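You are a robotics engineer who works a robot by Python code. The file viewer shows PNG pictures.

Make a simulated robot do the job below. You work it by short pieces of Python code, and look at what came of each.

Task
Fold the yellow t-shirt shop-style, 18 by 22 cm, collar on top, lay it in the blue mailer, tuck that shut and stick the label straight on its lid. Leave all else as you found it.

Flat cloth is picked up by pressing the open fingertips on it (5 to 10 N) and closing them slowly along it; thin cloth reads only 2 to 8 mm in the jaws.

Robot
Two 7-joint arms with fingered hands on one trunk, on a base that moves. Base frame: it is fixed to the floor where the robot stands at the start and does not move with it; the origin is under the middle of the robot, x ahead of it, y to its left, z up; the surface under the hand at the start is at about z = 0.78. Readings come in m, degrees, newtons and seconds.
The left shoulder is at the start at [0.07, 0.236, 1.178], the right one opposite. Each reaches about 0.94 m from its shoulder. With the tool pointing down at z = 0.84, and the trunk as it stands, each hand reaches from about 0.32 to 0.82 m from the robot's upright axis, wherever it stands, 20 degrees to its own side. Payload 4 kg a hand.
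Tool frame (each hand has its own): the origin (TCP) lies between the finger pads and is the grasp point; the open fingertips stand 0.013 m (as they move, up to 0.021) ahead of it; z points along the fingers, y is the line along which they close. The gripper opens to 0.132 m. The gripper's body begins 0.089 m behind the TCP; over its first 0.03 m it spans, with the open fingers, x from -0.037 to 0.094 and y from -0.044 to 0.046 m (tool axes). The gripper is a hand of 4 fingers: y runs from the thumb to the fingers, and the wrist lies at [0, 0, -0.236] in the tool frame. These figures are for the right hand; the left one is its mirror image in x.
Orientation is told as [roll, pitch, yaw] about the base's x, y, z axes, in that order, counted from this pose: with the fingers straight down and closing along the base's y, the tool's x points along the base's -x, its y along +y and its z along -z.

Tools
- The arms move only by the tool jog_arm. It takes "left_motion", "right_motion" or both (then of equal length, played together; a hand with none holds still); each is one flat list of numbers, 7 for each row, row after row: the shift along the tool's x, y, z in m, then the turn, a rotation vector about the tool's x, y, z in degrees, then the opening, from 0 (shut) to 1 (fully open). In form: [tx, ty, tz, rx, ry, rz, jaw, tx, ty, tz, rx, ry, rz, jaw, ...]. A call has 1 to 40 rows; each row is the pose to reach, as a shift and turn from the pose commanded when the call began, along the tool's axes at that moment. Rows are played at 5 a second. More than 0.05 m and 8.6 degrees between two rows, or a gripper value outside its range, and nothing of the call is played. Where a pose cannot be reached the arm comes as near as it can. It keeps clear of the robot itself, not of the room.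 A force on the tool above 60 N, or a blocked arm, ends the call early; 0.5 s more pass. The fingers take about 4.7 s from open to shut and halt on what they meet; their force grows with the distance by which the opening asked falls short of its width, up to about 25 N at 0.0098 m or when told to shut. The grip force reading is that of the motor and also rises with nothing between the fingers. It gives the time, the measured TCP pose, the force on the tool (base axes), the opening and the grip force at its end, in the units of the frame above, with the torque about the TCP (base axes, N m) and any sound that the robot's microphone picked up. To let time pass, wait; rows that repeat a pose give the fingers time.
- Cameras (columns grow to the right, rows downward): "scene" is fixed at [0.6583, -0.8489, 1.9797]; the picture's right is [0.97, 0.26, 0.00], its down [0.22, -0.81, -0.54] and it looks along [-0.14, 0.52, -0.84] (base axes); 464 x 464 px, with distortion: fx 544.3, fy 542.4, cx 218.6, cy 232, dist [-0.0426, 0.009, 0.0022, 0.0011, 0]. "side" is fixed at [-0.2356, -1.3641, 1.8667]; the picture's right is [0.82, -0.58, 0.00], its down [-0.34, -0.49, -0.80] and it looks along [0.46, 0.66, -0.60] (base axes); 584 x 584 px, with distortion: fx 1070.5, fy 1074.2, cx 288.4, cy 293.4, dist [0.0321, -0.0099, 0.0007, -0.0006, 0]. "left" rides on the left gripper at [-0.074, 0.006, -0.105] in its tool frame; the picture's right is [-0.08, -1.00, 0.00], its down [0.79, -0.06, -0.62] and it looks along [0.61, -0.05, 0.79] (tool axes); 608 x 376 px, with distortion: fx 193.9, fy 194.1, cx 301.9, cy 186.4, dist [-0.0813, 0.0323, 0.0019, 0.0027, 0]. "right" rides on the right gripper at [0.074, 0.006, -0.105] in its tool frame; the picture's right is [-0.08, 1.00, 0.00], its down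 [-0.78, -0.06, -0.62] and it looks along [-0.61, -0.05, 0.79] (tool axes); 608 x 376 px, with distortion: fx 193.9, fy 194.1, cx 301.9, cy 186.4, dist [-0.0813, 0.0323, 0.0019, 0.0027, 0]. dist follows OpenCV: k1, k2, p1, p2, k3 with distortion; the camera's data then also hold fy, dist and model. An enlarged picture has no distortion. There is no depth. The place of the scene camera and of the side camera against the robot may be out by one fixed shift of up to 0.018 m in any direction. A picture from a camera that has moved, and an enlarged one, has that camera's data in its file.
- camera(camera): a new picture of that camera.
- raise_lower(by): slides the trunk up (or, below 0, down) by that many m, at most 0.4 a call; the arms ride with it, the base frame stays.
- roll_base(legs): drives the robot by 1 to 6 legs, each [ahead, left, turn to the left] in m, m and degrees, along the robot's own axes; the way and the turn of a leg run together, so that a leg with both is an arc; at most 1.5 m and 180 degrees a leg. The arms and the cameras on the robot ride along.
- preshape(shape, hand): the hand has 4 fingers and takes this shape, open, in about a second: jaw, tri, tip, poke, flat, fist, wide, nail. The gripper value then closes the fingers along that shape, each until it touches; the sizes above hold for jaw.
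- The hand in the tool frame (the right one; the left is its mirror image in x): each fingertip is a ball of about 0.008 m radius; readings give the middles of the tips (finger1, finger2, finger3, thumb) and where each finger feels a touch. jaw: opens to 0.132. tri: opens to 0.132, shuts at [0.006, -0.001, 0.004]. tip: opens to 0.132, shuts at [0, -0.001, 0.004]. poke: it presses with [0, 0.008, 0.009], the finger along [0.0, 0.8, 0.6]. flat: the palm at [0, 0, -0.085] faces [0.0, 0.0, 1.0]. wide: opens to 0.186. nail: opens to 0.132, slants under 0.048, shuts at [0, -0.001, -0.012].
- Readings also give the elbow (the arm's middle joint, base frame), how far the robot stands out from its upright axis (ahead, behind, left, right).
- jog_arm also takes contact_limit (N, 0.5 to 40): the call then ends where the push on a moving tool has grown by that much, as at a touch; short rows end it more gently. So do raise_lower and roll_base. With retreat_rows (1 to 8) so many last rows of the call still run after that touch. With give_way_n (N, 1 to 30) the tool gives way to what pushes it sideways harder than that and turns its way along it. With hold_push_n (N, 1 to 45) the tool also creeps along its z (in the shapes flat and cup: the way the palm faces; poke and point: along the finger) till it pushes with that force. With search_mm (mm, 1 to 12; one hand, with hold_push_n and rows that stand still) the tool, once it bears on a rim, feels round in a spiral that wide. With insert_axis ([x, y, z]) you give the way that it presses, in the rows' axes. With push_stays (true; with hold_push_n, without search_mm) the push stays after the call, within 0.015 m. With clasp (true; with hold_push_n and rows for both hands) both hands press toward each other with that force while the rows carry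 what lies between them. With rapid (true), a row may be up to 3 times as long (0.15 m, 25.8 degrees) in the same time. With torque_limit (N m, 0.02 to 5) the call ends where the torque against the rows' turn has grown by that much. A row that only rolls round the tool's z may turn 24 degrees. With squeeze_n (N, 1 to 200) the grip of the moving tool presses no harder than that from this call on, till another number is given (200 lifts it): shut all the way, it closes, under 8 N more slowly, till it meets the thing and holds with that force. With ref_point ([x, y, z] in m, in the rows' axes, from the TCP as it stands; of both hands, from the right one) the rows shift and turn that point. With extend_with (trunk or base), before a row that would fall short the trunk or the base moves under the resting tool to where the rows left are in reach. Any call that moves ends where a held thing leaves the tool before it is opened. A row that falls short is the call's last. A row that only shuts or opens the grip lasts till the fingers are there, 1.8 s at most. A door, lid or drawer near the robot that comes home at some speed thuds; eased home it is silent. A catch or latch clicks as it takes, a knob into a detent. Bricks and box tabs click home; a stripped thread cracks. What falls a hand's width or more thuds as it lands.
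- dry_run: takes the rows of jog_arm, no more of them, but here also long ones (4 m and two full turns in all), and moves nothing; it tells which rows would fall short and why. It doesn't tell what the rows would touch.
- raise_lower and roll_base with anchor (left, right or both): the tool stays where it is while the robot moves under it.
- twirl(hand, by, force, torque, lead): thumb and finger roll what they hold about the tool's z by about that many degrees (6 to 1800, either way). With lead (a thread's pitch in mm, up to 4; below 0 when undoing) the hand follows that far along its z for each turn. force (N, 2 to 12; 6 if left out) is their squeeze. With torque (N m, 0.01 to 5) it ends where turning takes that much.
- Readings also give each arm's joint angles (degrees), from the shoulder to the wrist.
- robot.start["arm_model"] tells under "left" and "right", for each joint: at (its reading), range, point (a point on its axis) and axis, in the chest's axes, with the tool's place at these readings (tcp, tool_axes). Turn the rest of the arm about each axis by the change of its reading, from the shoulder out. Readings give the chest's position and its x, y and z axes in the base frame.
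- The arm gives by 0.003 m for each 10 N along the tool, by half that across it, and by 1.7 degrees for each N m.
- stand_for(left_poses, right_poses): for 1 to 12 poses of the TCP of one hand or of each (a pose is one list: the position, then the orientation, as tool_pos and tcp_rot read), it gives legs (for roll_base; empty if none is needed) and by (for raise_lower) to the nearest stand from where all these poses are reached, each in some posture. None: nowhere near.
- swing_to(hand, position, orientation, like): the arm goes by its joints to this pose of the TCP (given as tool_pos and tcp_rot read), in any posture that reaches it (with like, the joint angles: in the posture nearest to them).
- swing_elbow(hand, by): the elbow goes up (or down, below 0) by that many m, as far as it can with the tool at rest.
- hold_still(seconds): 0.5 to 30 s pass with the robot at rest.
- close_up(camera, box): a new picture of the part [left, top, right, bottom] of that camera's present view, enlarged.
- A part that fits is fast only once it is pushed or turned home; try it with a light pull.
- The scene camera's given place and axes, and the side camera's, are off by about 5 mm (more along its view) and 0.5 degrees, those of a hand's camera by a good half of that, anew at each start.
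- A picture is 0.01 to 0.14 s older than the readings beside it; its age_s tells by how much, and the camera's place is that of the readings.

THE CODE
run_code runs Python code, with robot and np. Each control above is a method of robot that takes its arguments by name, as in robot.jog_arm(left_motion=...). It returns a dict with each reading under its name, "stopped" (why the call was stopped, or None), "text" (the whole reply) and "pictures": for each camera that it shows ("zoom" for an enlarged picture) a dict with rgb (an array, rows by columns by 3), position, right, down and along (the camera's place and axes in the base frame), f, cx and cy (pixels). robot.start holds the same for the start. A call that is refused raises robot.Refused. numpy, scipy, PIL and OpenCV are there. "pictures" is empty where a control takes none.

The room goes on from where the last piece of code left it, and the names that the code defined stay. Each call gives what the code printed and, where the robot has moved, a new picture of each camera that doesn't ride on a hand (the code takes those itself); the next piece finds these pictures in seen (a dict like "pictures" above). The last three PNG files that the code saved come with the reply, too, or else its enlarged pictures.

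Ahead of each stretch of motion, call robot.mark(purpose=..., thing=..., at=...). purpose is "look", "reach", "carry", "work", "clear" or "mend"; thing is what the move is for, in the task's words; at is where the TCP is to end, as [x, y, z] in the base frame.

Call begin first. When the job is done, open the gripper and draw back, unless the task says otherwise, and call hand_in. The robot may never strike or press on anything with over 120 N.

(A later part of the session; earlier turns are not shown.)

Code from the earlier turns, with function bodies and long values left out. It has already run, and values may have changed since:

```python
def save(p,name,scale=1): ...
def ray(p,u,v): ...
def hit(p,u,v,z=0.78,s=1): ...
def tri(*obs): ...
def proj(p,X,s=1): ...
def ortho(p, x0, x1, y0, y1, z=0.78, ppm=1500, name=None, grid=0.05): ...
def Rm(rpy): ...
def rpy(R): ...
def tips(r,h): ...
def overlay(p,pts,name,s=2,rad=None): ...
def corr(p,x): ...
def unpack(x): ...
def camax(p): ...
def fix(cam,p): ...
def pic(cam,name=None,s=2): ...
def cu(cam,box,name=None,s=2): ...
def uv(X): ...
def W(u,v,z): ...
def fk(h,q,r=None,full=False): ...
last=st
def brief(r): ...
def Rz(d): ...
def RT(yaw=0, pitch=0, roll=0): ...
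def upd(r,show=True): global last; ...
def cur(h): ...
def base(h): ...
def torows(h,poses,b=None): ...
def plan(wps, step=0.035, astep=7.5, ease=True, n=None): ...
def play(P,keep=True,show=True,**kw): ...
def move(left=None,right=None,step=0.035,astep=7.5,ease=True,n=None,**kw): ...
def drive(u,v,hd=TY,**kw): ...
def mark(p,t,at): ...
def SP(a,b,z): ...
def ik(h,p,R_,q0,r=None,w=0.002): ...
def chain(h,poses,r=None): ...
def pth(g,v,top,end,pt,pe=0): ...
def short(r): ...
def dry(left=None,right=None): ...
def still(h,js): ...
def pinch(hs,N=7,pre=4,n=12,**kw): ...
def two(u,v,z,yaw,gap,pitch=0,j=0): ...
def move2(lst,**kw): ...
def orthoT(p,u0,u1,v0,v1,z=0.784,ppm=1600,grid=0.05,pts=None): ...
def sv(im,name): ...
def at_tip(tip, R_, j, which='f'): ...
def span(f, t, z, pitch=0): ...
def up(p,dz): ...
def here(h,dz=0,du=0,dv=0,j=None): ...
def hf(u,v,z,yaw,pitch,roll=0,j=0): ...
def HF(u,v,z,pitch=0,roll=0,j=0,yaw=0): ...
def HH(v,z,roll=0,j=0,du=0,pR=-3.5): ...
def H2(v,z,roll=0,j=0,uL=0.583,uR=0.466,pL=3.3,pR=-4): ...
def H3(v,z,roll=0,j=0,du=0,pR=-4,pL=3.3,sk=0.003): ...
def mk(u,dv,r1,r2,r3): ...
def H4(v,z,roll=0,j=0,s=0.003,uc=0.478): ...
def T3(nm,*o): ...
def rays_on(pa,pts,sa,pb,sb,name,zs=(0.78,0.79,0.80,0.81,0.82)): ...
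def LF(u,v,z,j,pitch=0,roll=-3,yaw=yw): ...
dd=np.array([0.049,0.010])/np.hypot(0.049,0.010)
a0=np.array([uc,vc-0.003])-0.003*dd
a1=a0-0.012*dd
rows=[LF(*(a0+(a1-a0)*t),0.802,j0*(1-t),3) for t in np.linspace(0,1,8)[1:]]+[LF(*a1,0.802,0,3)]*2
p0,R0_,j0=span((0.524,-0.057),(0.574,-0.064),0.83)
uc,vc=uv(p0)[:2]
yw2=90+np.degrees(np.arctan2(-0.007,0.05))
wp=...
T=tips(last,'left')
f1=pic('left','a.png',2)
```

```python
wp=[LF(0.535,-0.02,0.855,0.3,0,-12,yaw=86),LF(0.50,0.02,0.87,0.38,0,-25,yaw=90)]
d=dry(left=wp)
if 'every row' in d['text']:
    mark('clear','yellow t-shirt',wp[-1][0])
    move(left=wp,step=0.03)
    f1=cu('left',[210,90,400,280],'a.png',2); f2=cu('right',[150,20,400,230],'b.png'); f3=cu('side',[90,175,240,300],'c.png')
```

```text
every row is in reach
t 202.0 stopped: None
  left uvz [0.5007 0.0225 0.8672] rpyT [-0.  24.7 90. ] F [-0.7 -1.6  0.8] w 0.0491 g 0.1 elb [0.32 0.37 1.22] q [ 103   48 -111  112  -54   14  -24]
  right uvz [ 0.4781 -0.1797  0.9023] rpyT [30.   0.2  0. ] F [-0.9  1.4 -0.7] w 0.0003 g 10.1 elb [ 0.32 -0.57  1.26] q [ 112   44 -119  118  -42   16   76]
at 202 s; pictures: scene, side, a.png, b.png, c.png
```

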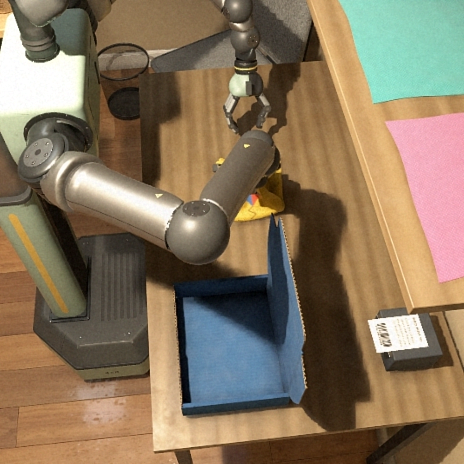

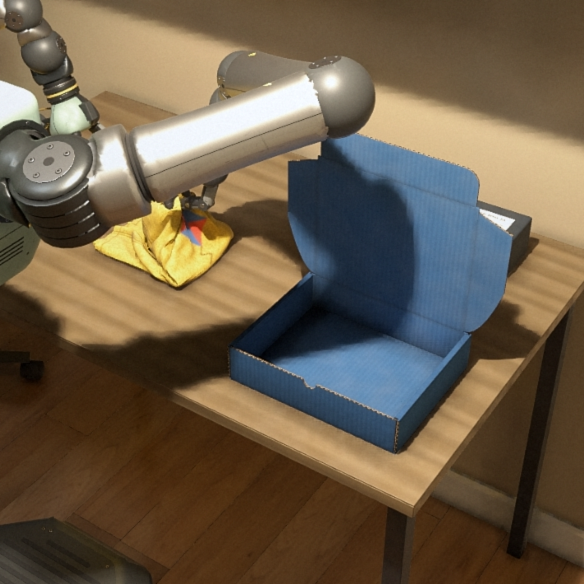

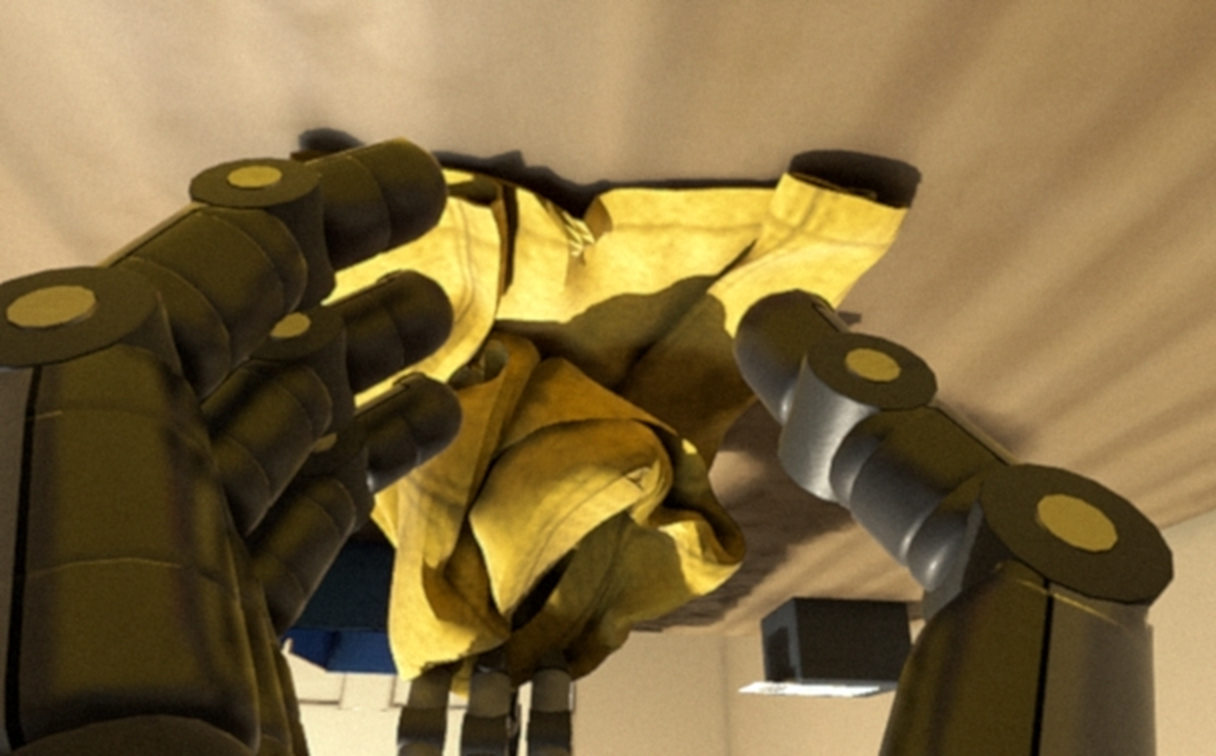

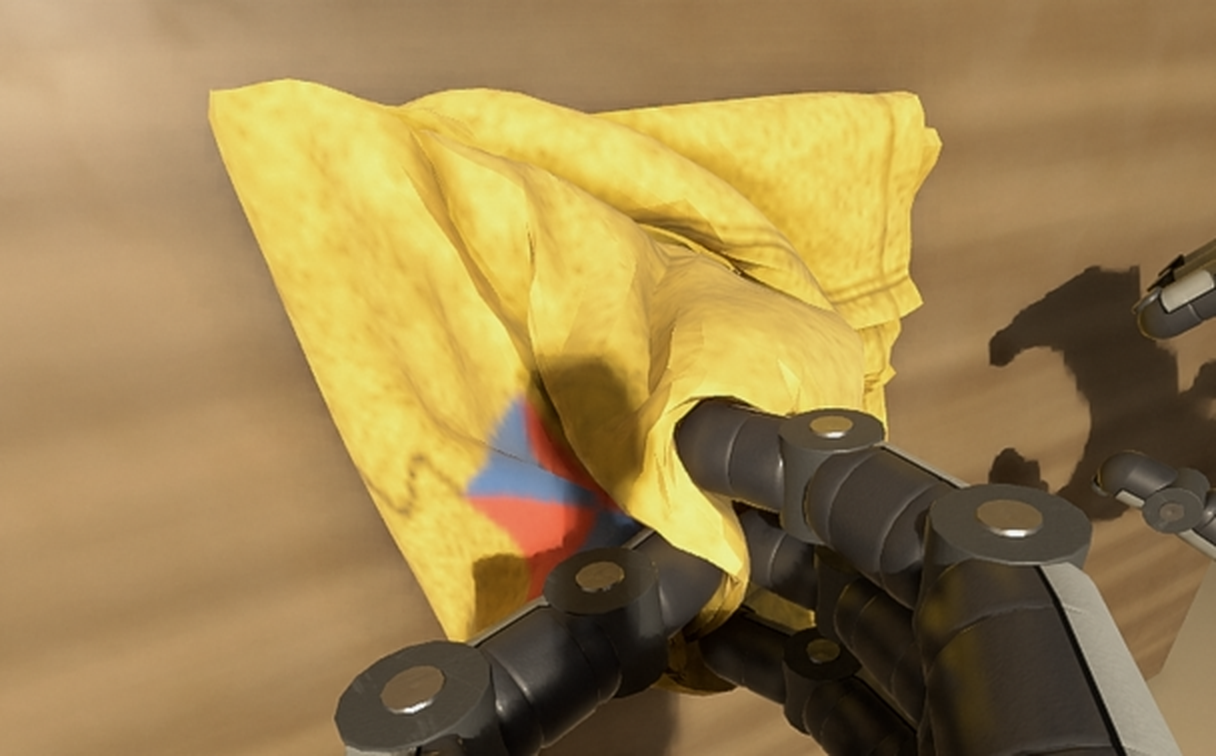

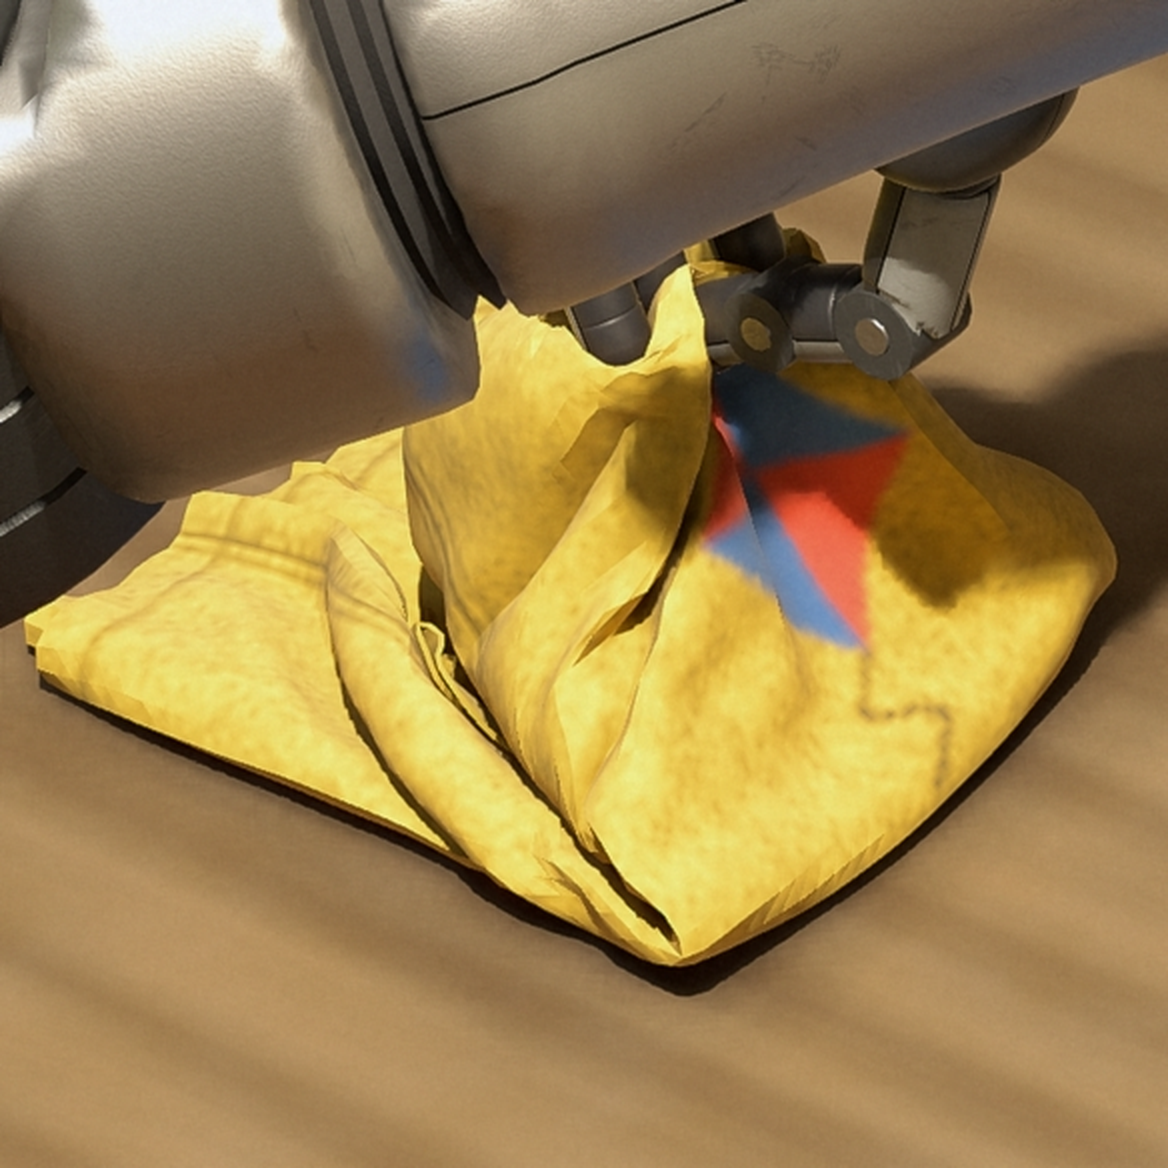

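```python
g1=cu('left',[255,165,355,265],'a.png',2); g0=cu('scene',[215,150,300,235],'b.png',2)
print(uv(g1['position']))
```

```text
[0.4952 0.1343 0.9347]
at 202 s; pictures: a.png, b.png
```

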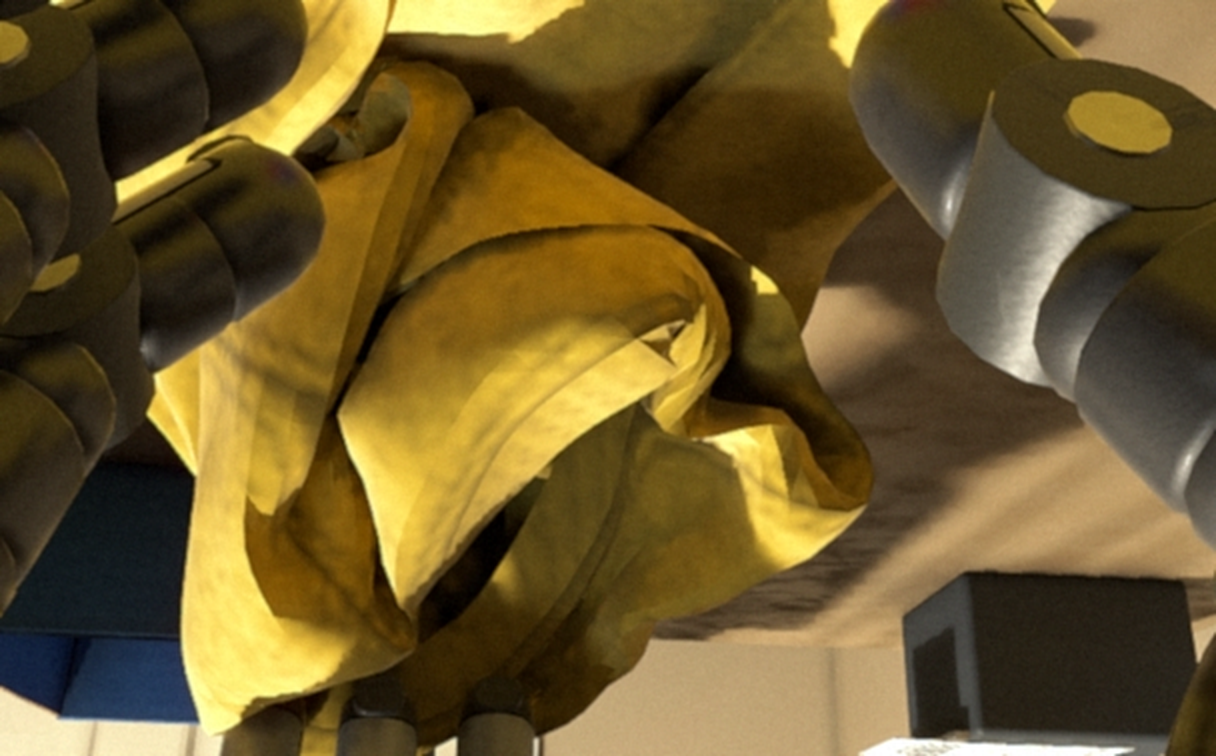

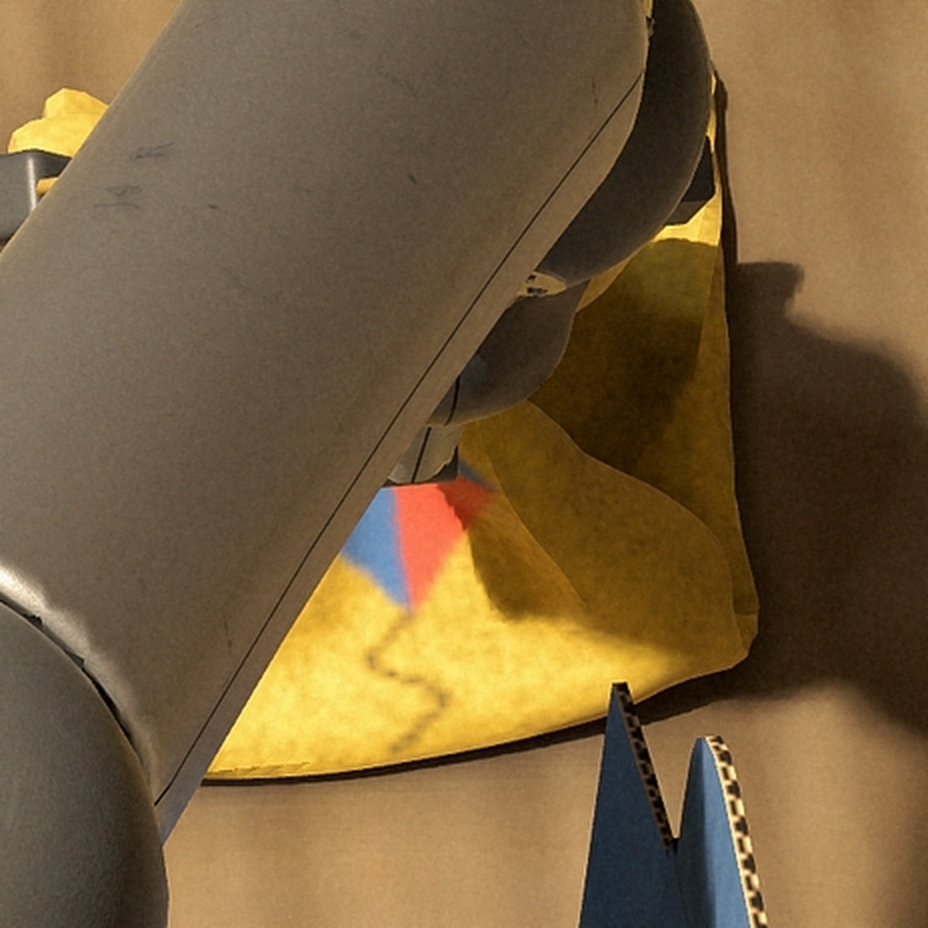

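```python
wp=[HF(0.48,-0.14,0.895,0,30),HF(0.484,-0.102,0.867,0,30),HF(0.487,-0.082,0.832,0,26)]
d=dry(right=wp)
if 'every row' in d['text']:
    mark('mend','yellow t-shirt',wp[-1][0])
    move(right=wp,step=0.016)
    f1=cu('left',[210,90,400,280],'a.png',2); f2=pic('right','b.png'); f3=cu('side',[70,175,240,300],'c.png')
```

```text
every row is in reach
t 204.7 stopped: None
  left uvz [0.5006 0.0227 0.8674] rpyT [ 0.1 24.6 89.9] F [-0.7 -1.3  0.7] w 0.0494 g 0.0 elb [0.32 0.37 1.22] q [ 103   48 -111  112  -54   14  -24]
  right uvz [ 0.4874 -0.0811  0.8293] rpyT [26.3  0.2  0.2] F [-0.8  0.9 -0.5] w 0.0003 g 9.8 elb [ 0.39 -0.46  1.23] q [ 101   25 -118  107  -39    8   82]
at 205 s; pictures: scene, side, a.png, b.png, c.png
```

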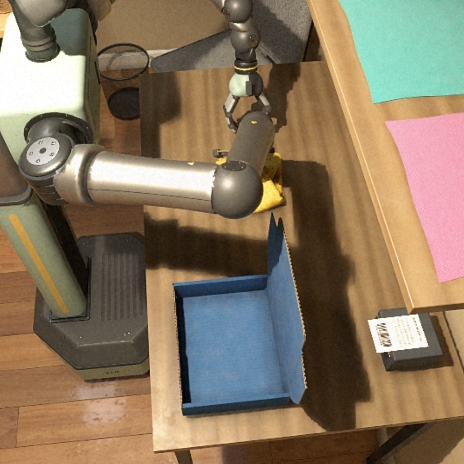

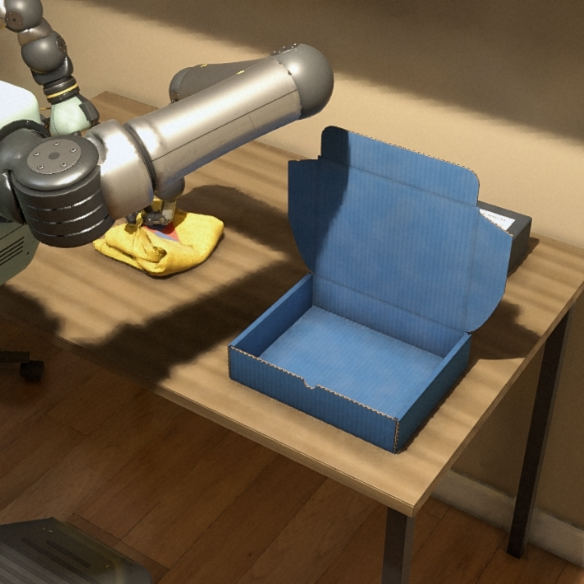

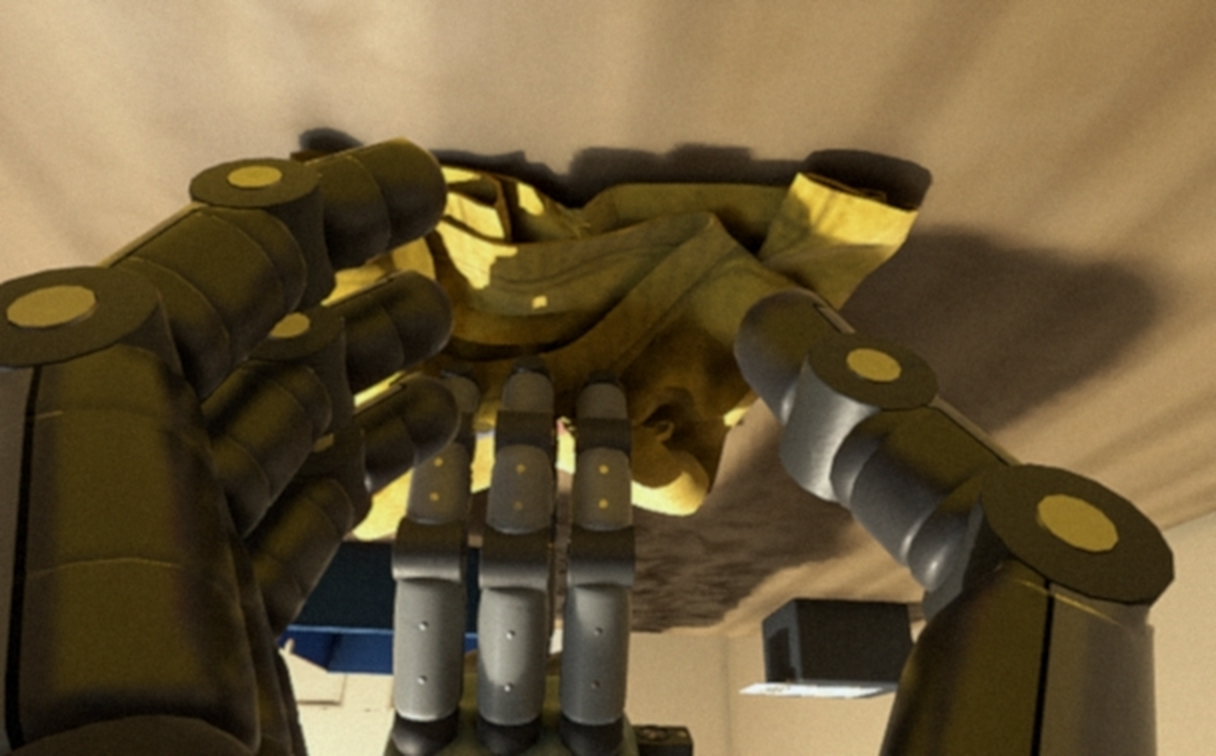

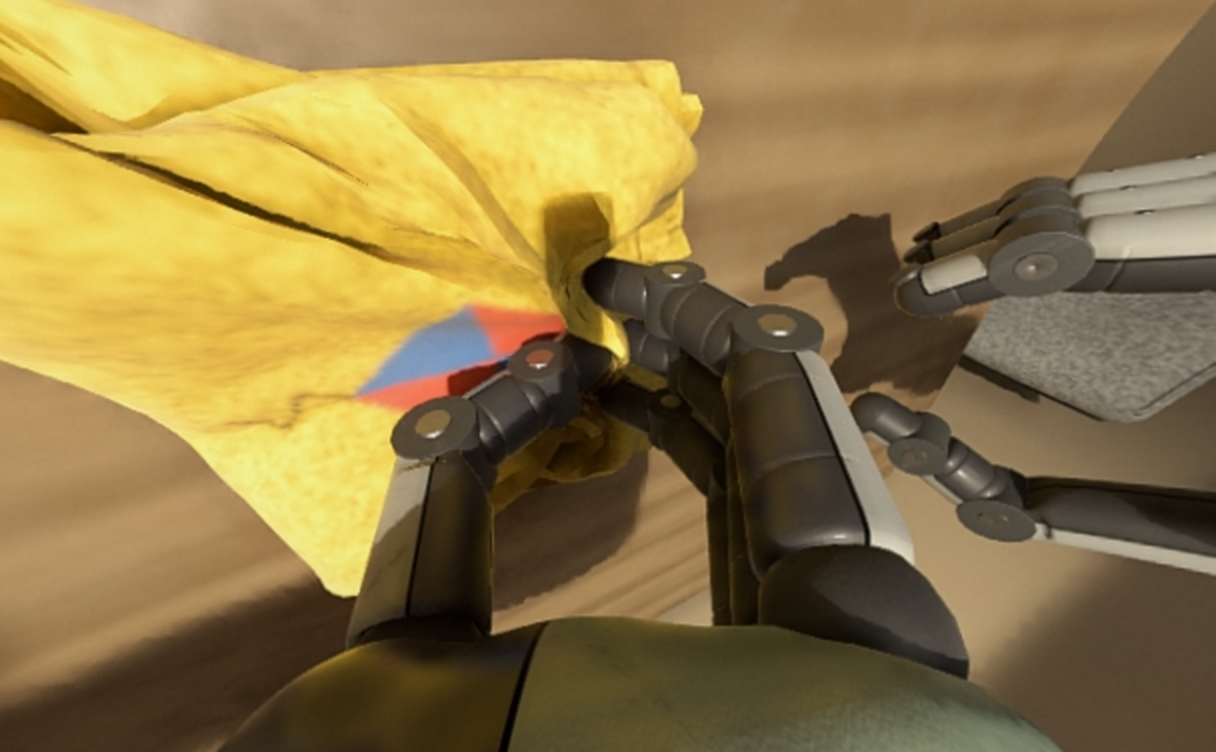

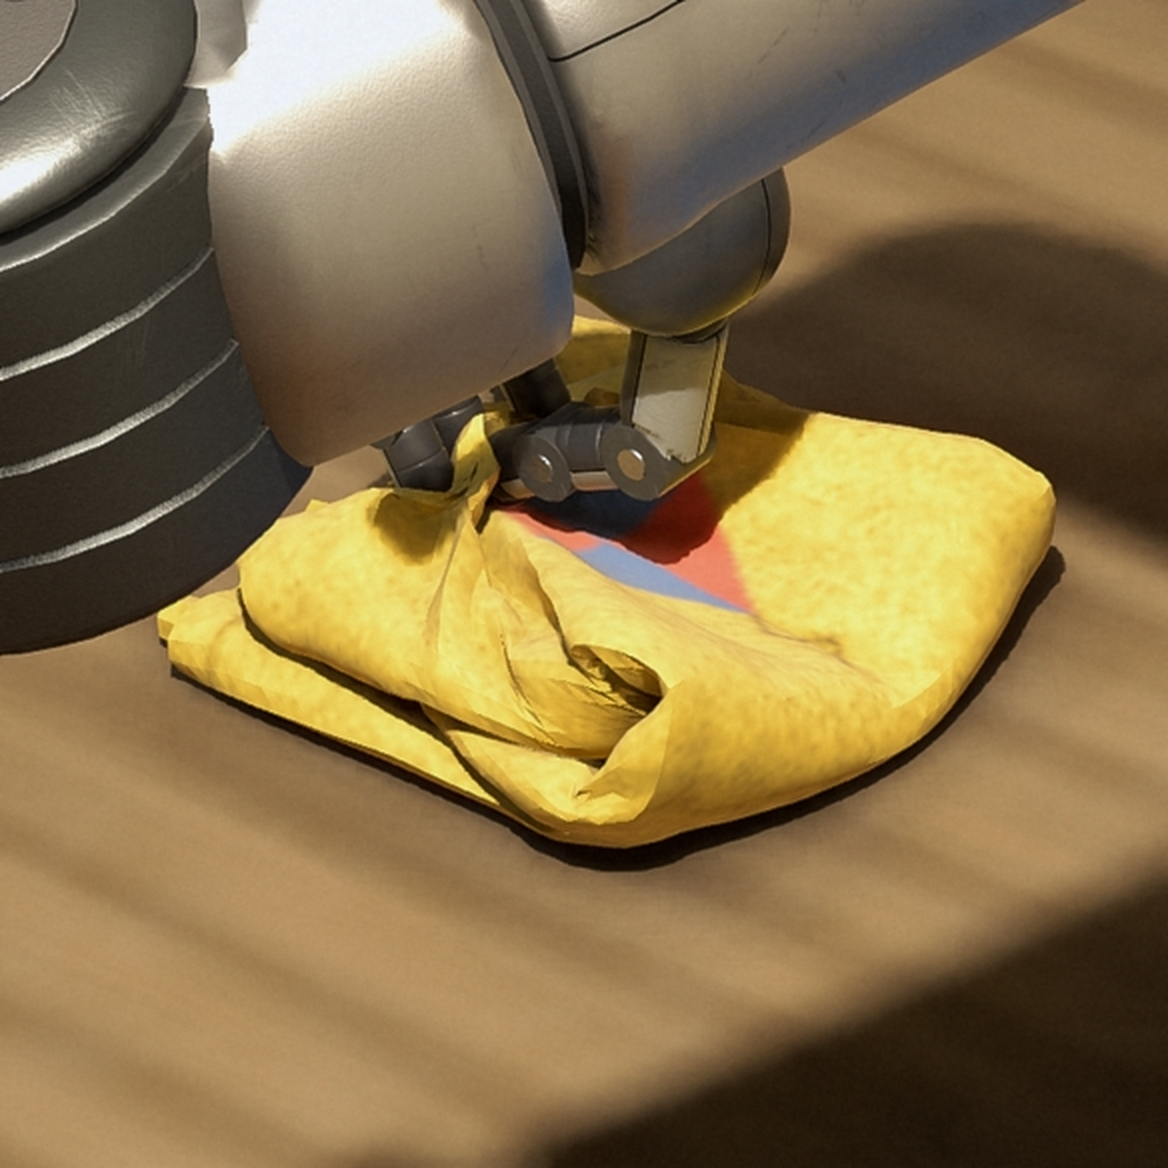

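```python
wp=[HF(0.484,-0.10,0.826,0,14),HF(0.481,-0.098,0.819,0,0,0.03),HF(0.481,-0.093,0.819,0,-3,0.25),HF(0.481,-0.09,0.822,0,-3,0.45),HF(0.47,-0.09,0.86,0,-2,0.45),HF(0.43,-0.085,0.92,-3,0,0.38)]
P=plan({'right':wp[:2]},step=0.012,ease=False)['right']
P+= [HF(0.481,-0.098+0.008*t,0.819+0.003*t,0,-3*t,0.03+0.42*t) for t in np.linspace(0,1,11)[1:]]
P+= [HF(0.481,-0.09,0.83,0,-3,0.45),HF(0.478,-0.09,0.85,0,-2,0.45),HF(0.465,-0.088,0.88,-1,-1,0.43),HF(0.445,-0.086,0.908,-2,0,0.4),HF(0.435,-0.085,0.92,-3,0,0.38)]
mark('clear','yellow t-shirt',P[-1][0])
play({'right':P})
f1=cu('left',[210,90,400,280],'a.png',2); f2=pic('right','b.png'); f3=cu('side',[70,175,240,300],'c.png')
```

```text
t 209.1 stopped: None
  left uvz [0.5006 0.0231 0.867 ] rpyT [ 0.1 24.6 90. ] F [-0.8 -1.6  0.1] w 0.0494 g 0.1 elb [0.32 0.37 1.22] q [ 103   48 -111  112  -54   15  -24]
  right uvz [ 0.4362 -0.0843  0.917 ] rpyT [-0.2 -2.9  0.2] F [0.  0.  0.2] w 0.0502 g 0.0 elb [ 0.38 -0.35  1.33] q [ 118    6 -110  110  -65   17  103]
at 209 s; pictures: scene, side, a.png, b.png, c.png
```

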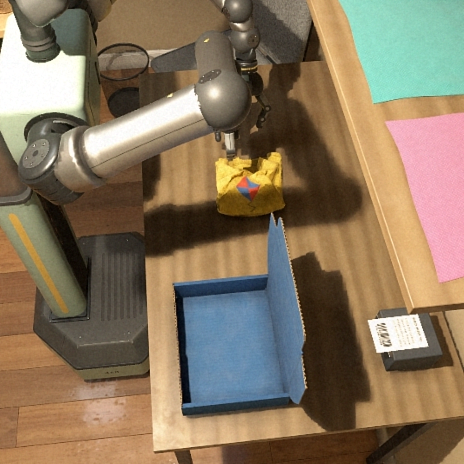

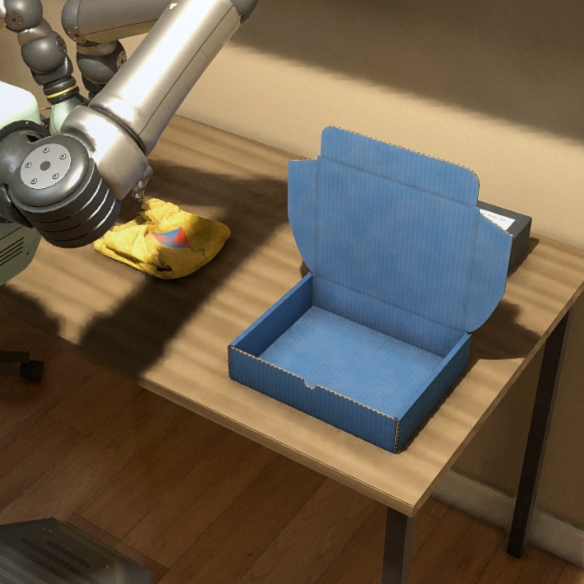

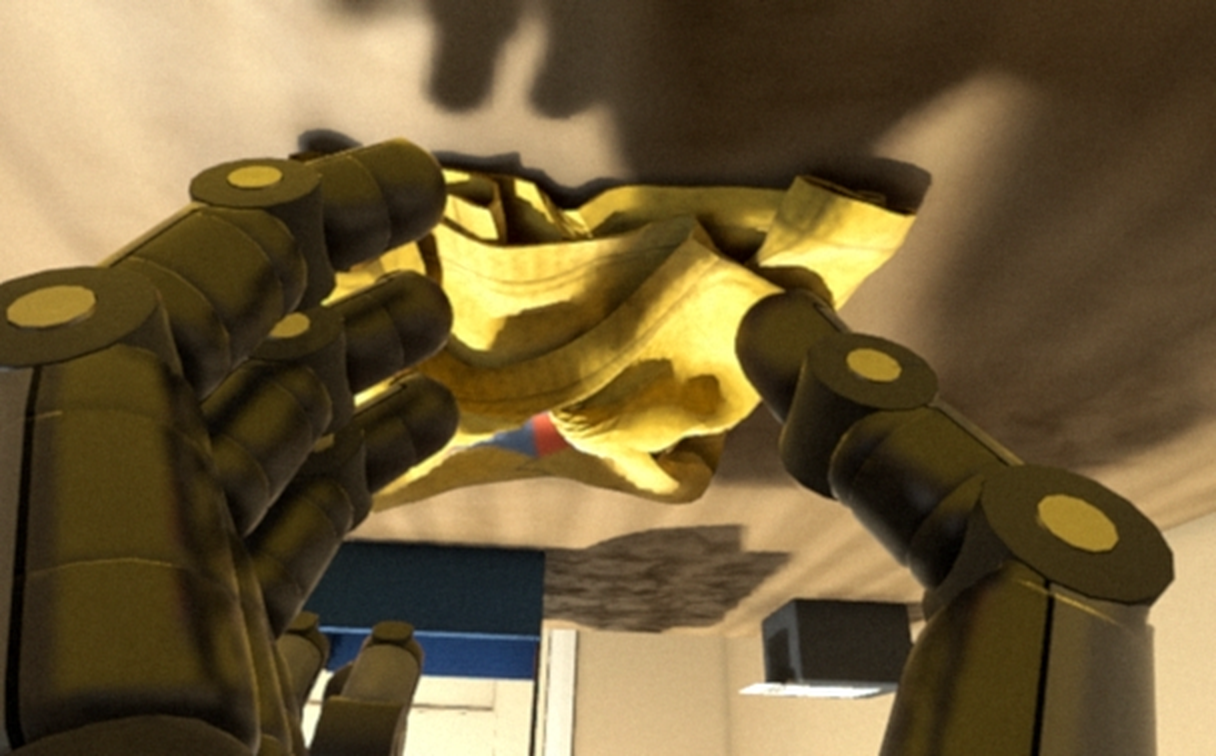

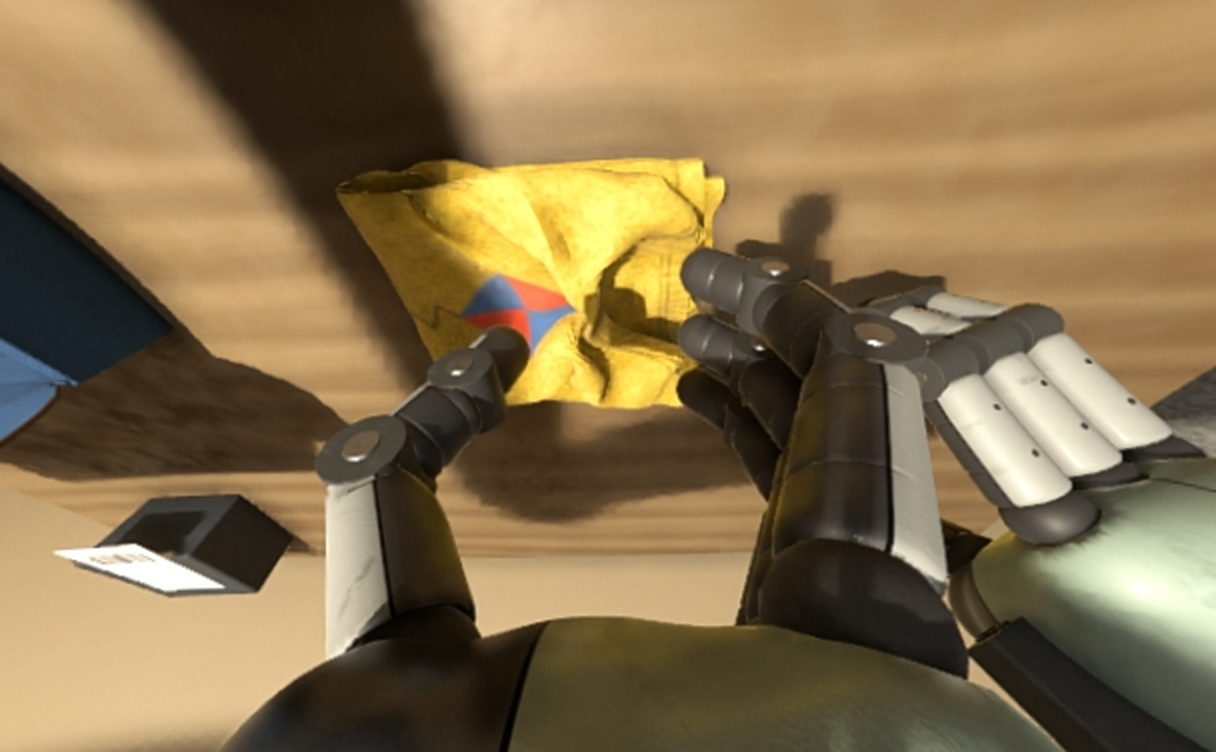

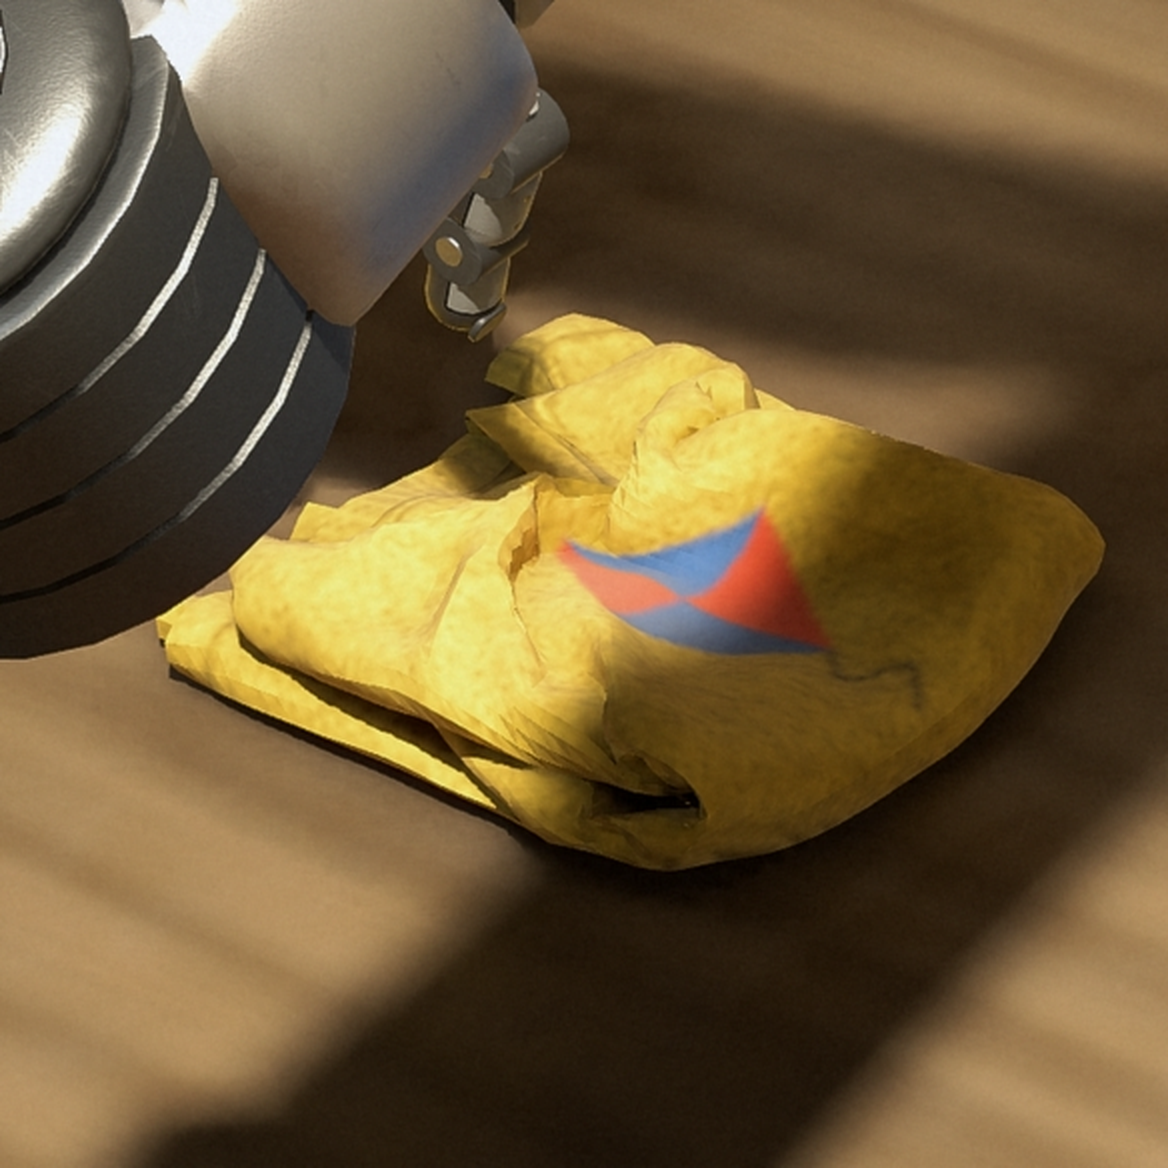

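```python
f0=cu('scene',[208,140,293,225],'a.png'); g2=cu('right',[160,60,380,220],'b.png')
sv(orthoT(f0,0.37,0.62,-0.26,0.02,z=0.805,ppm=3600),'c.png')
```

```text
at 209 s; pictures: a.png, b.png, c.png
```

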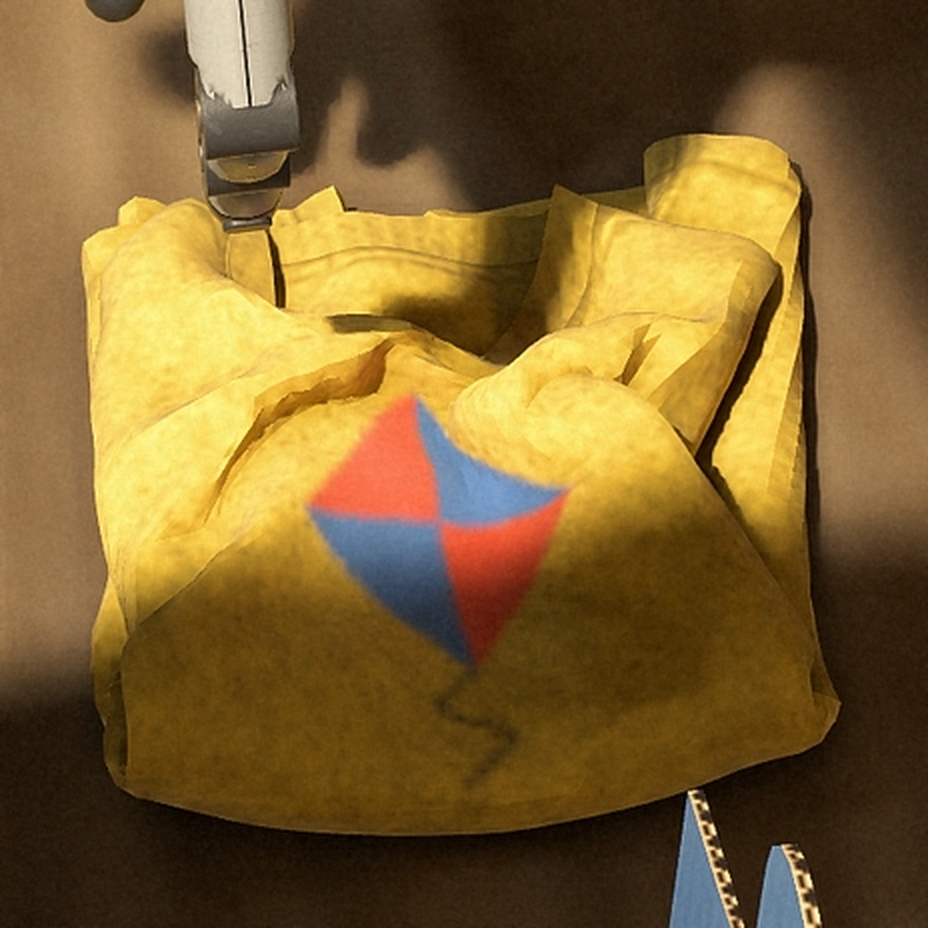

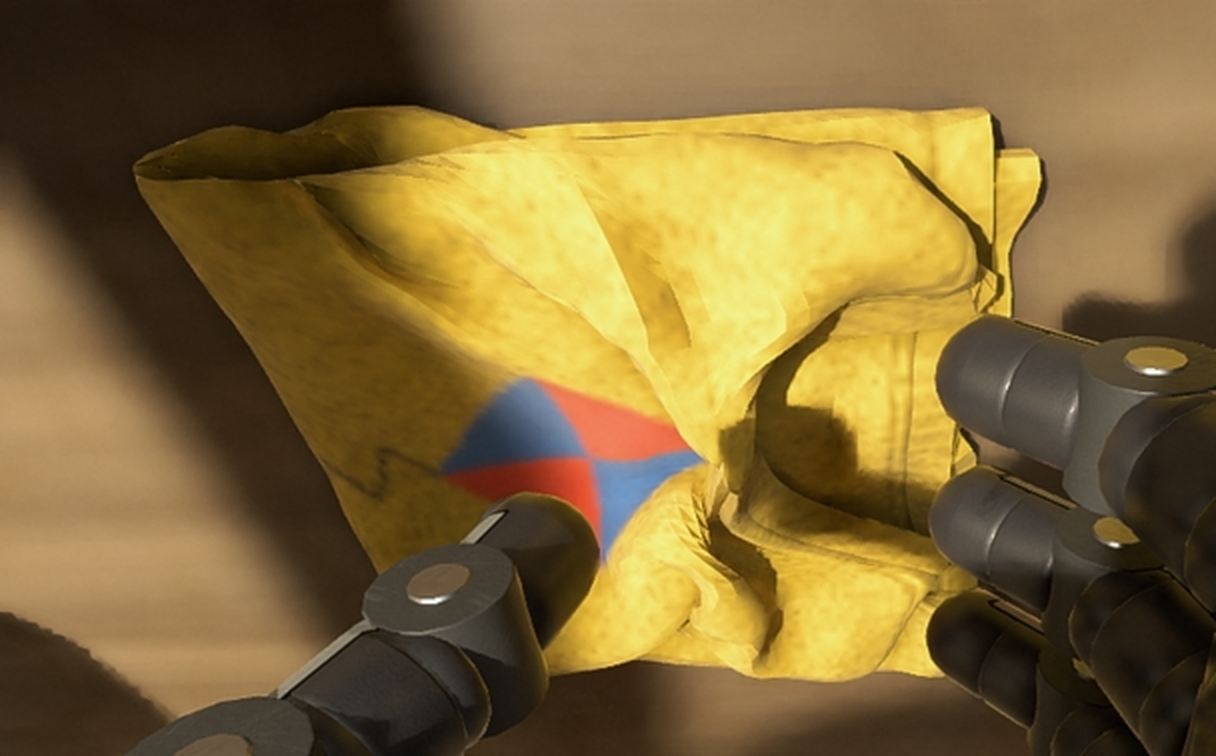

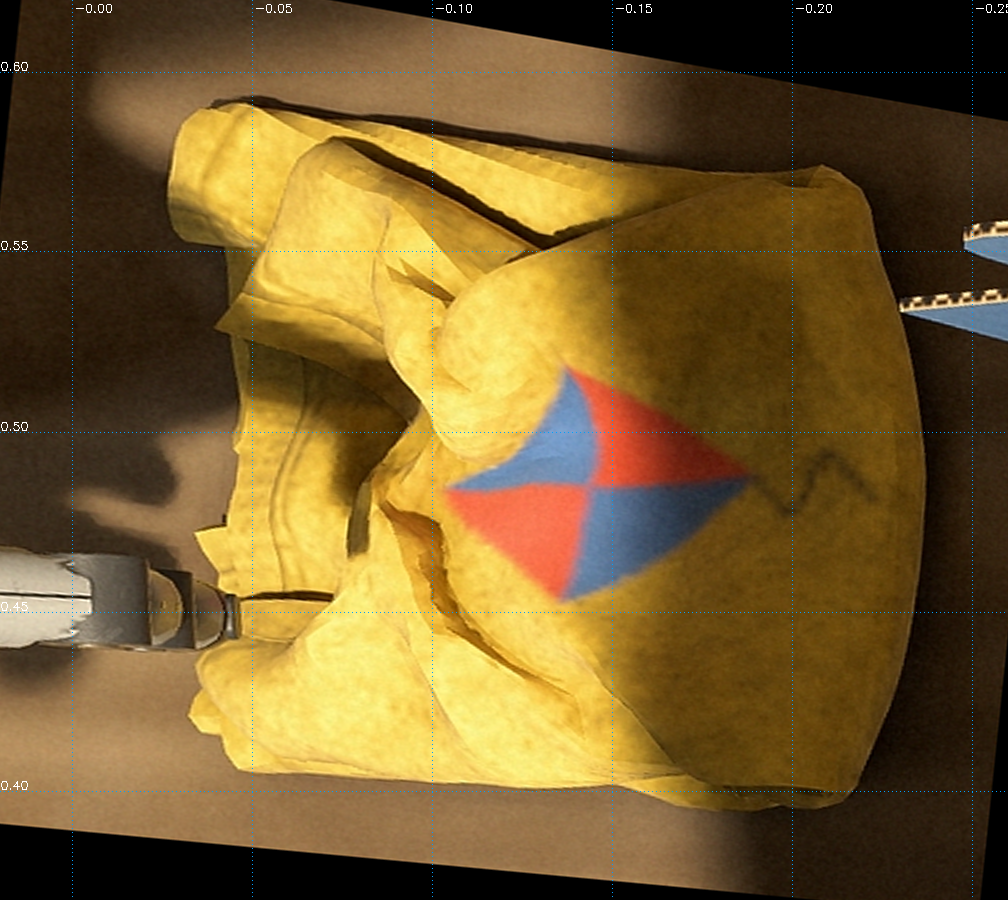

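```python
T3('far collar tip',(f0,556,185,2),(f3,467,413,2))
T3('far collar tip',(f0,556,185,2),(f1,697,218,2))
T3('kite top',(f0,414,393,2),(f3,560,543,2))
T3('kite far',(f0,571,488,2),(f3,765,510,2))
T3('kite near',(f0,307,507,2),(g2,527,376,2))
T3('kite bot',(f0,477,668,2),(f3,832,650,2))
T3('far shoulder',(f0,755,240,2),(f3,670,343,2))
T3('near sh tip',(f0,195,200,2),(f3,258,538,2))
T3('near sh tip',(f0,195,200,2),(g2,975,250,2))
T3('near sh corner',(f3,245,640,2),(g2,895,150,2))
T3('far hem flap',(f0,645,150,2),(f3,487,378,2))
rays_on(f0,[(160,260),(130,330),(200,290),(700,260),(680,300),(740,300)],2,f3,2,'a.png',zs=(0.79,0.80,0.81,0.82,0.83))
g1=cu('left',[300,110,400,220],'b.png')
```

```text
far collar tip [ 0.5302 -0.0343  0.7988] [0.0003, 0.0003]
far collar tip [ 0.5314 -0.0304  0.7936] [0.0003, 0.0003]
kite top [ 0.4833 -0.1062  0.8097] [0.0006, 0.0006]
kite far [ 0.5167 -0.1463  0.8171] [0.0001, 0.0001]
kite near [ 0.4512 -0.1483  0.8214] [0.0001, 0.0001]
kite bot [ 0.4879 -0.19    0.8066] [0.0001, 0.0001]
far shoulder [ 0.5761 -0.0666  0.8088] [0.0002, 0.0002]
near sh tip [ 0.4353 -0.0454  0.8159] [0.0008, 0.0008]
near sh tip [ 0.4349 -0.0375  0.8065] [0.0015, 0.0015]
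near sh corner [ 0.4128 -0.058   0.8009] [0.0015, 0.0015]
far hem flap [ 0.5565 -0.0182  0.7904] [0.0002, 0.0002]
at 209 s; pictures: a.png, b.png
```

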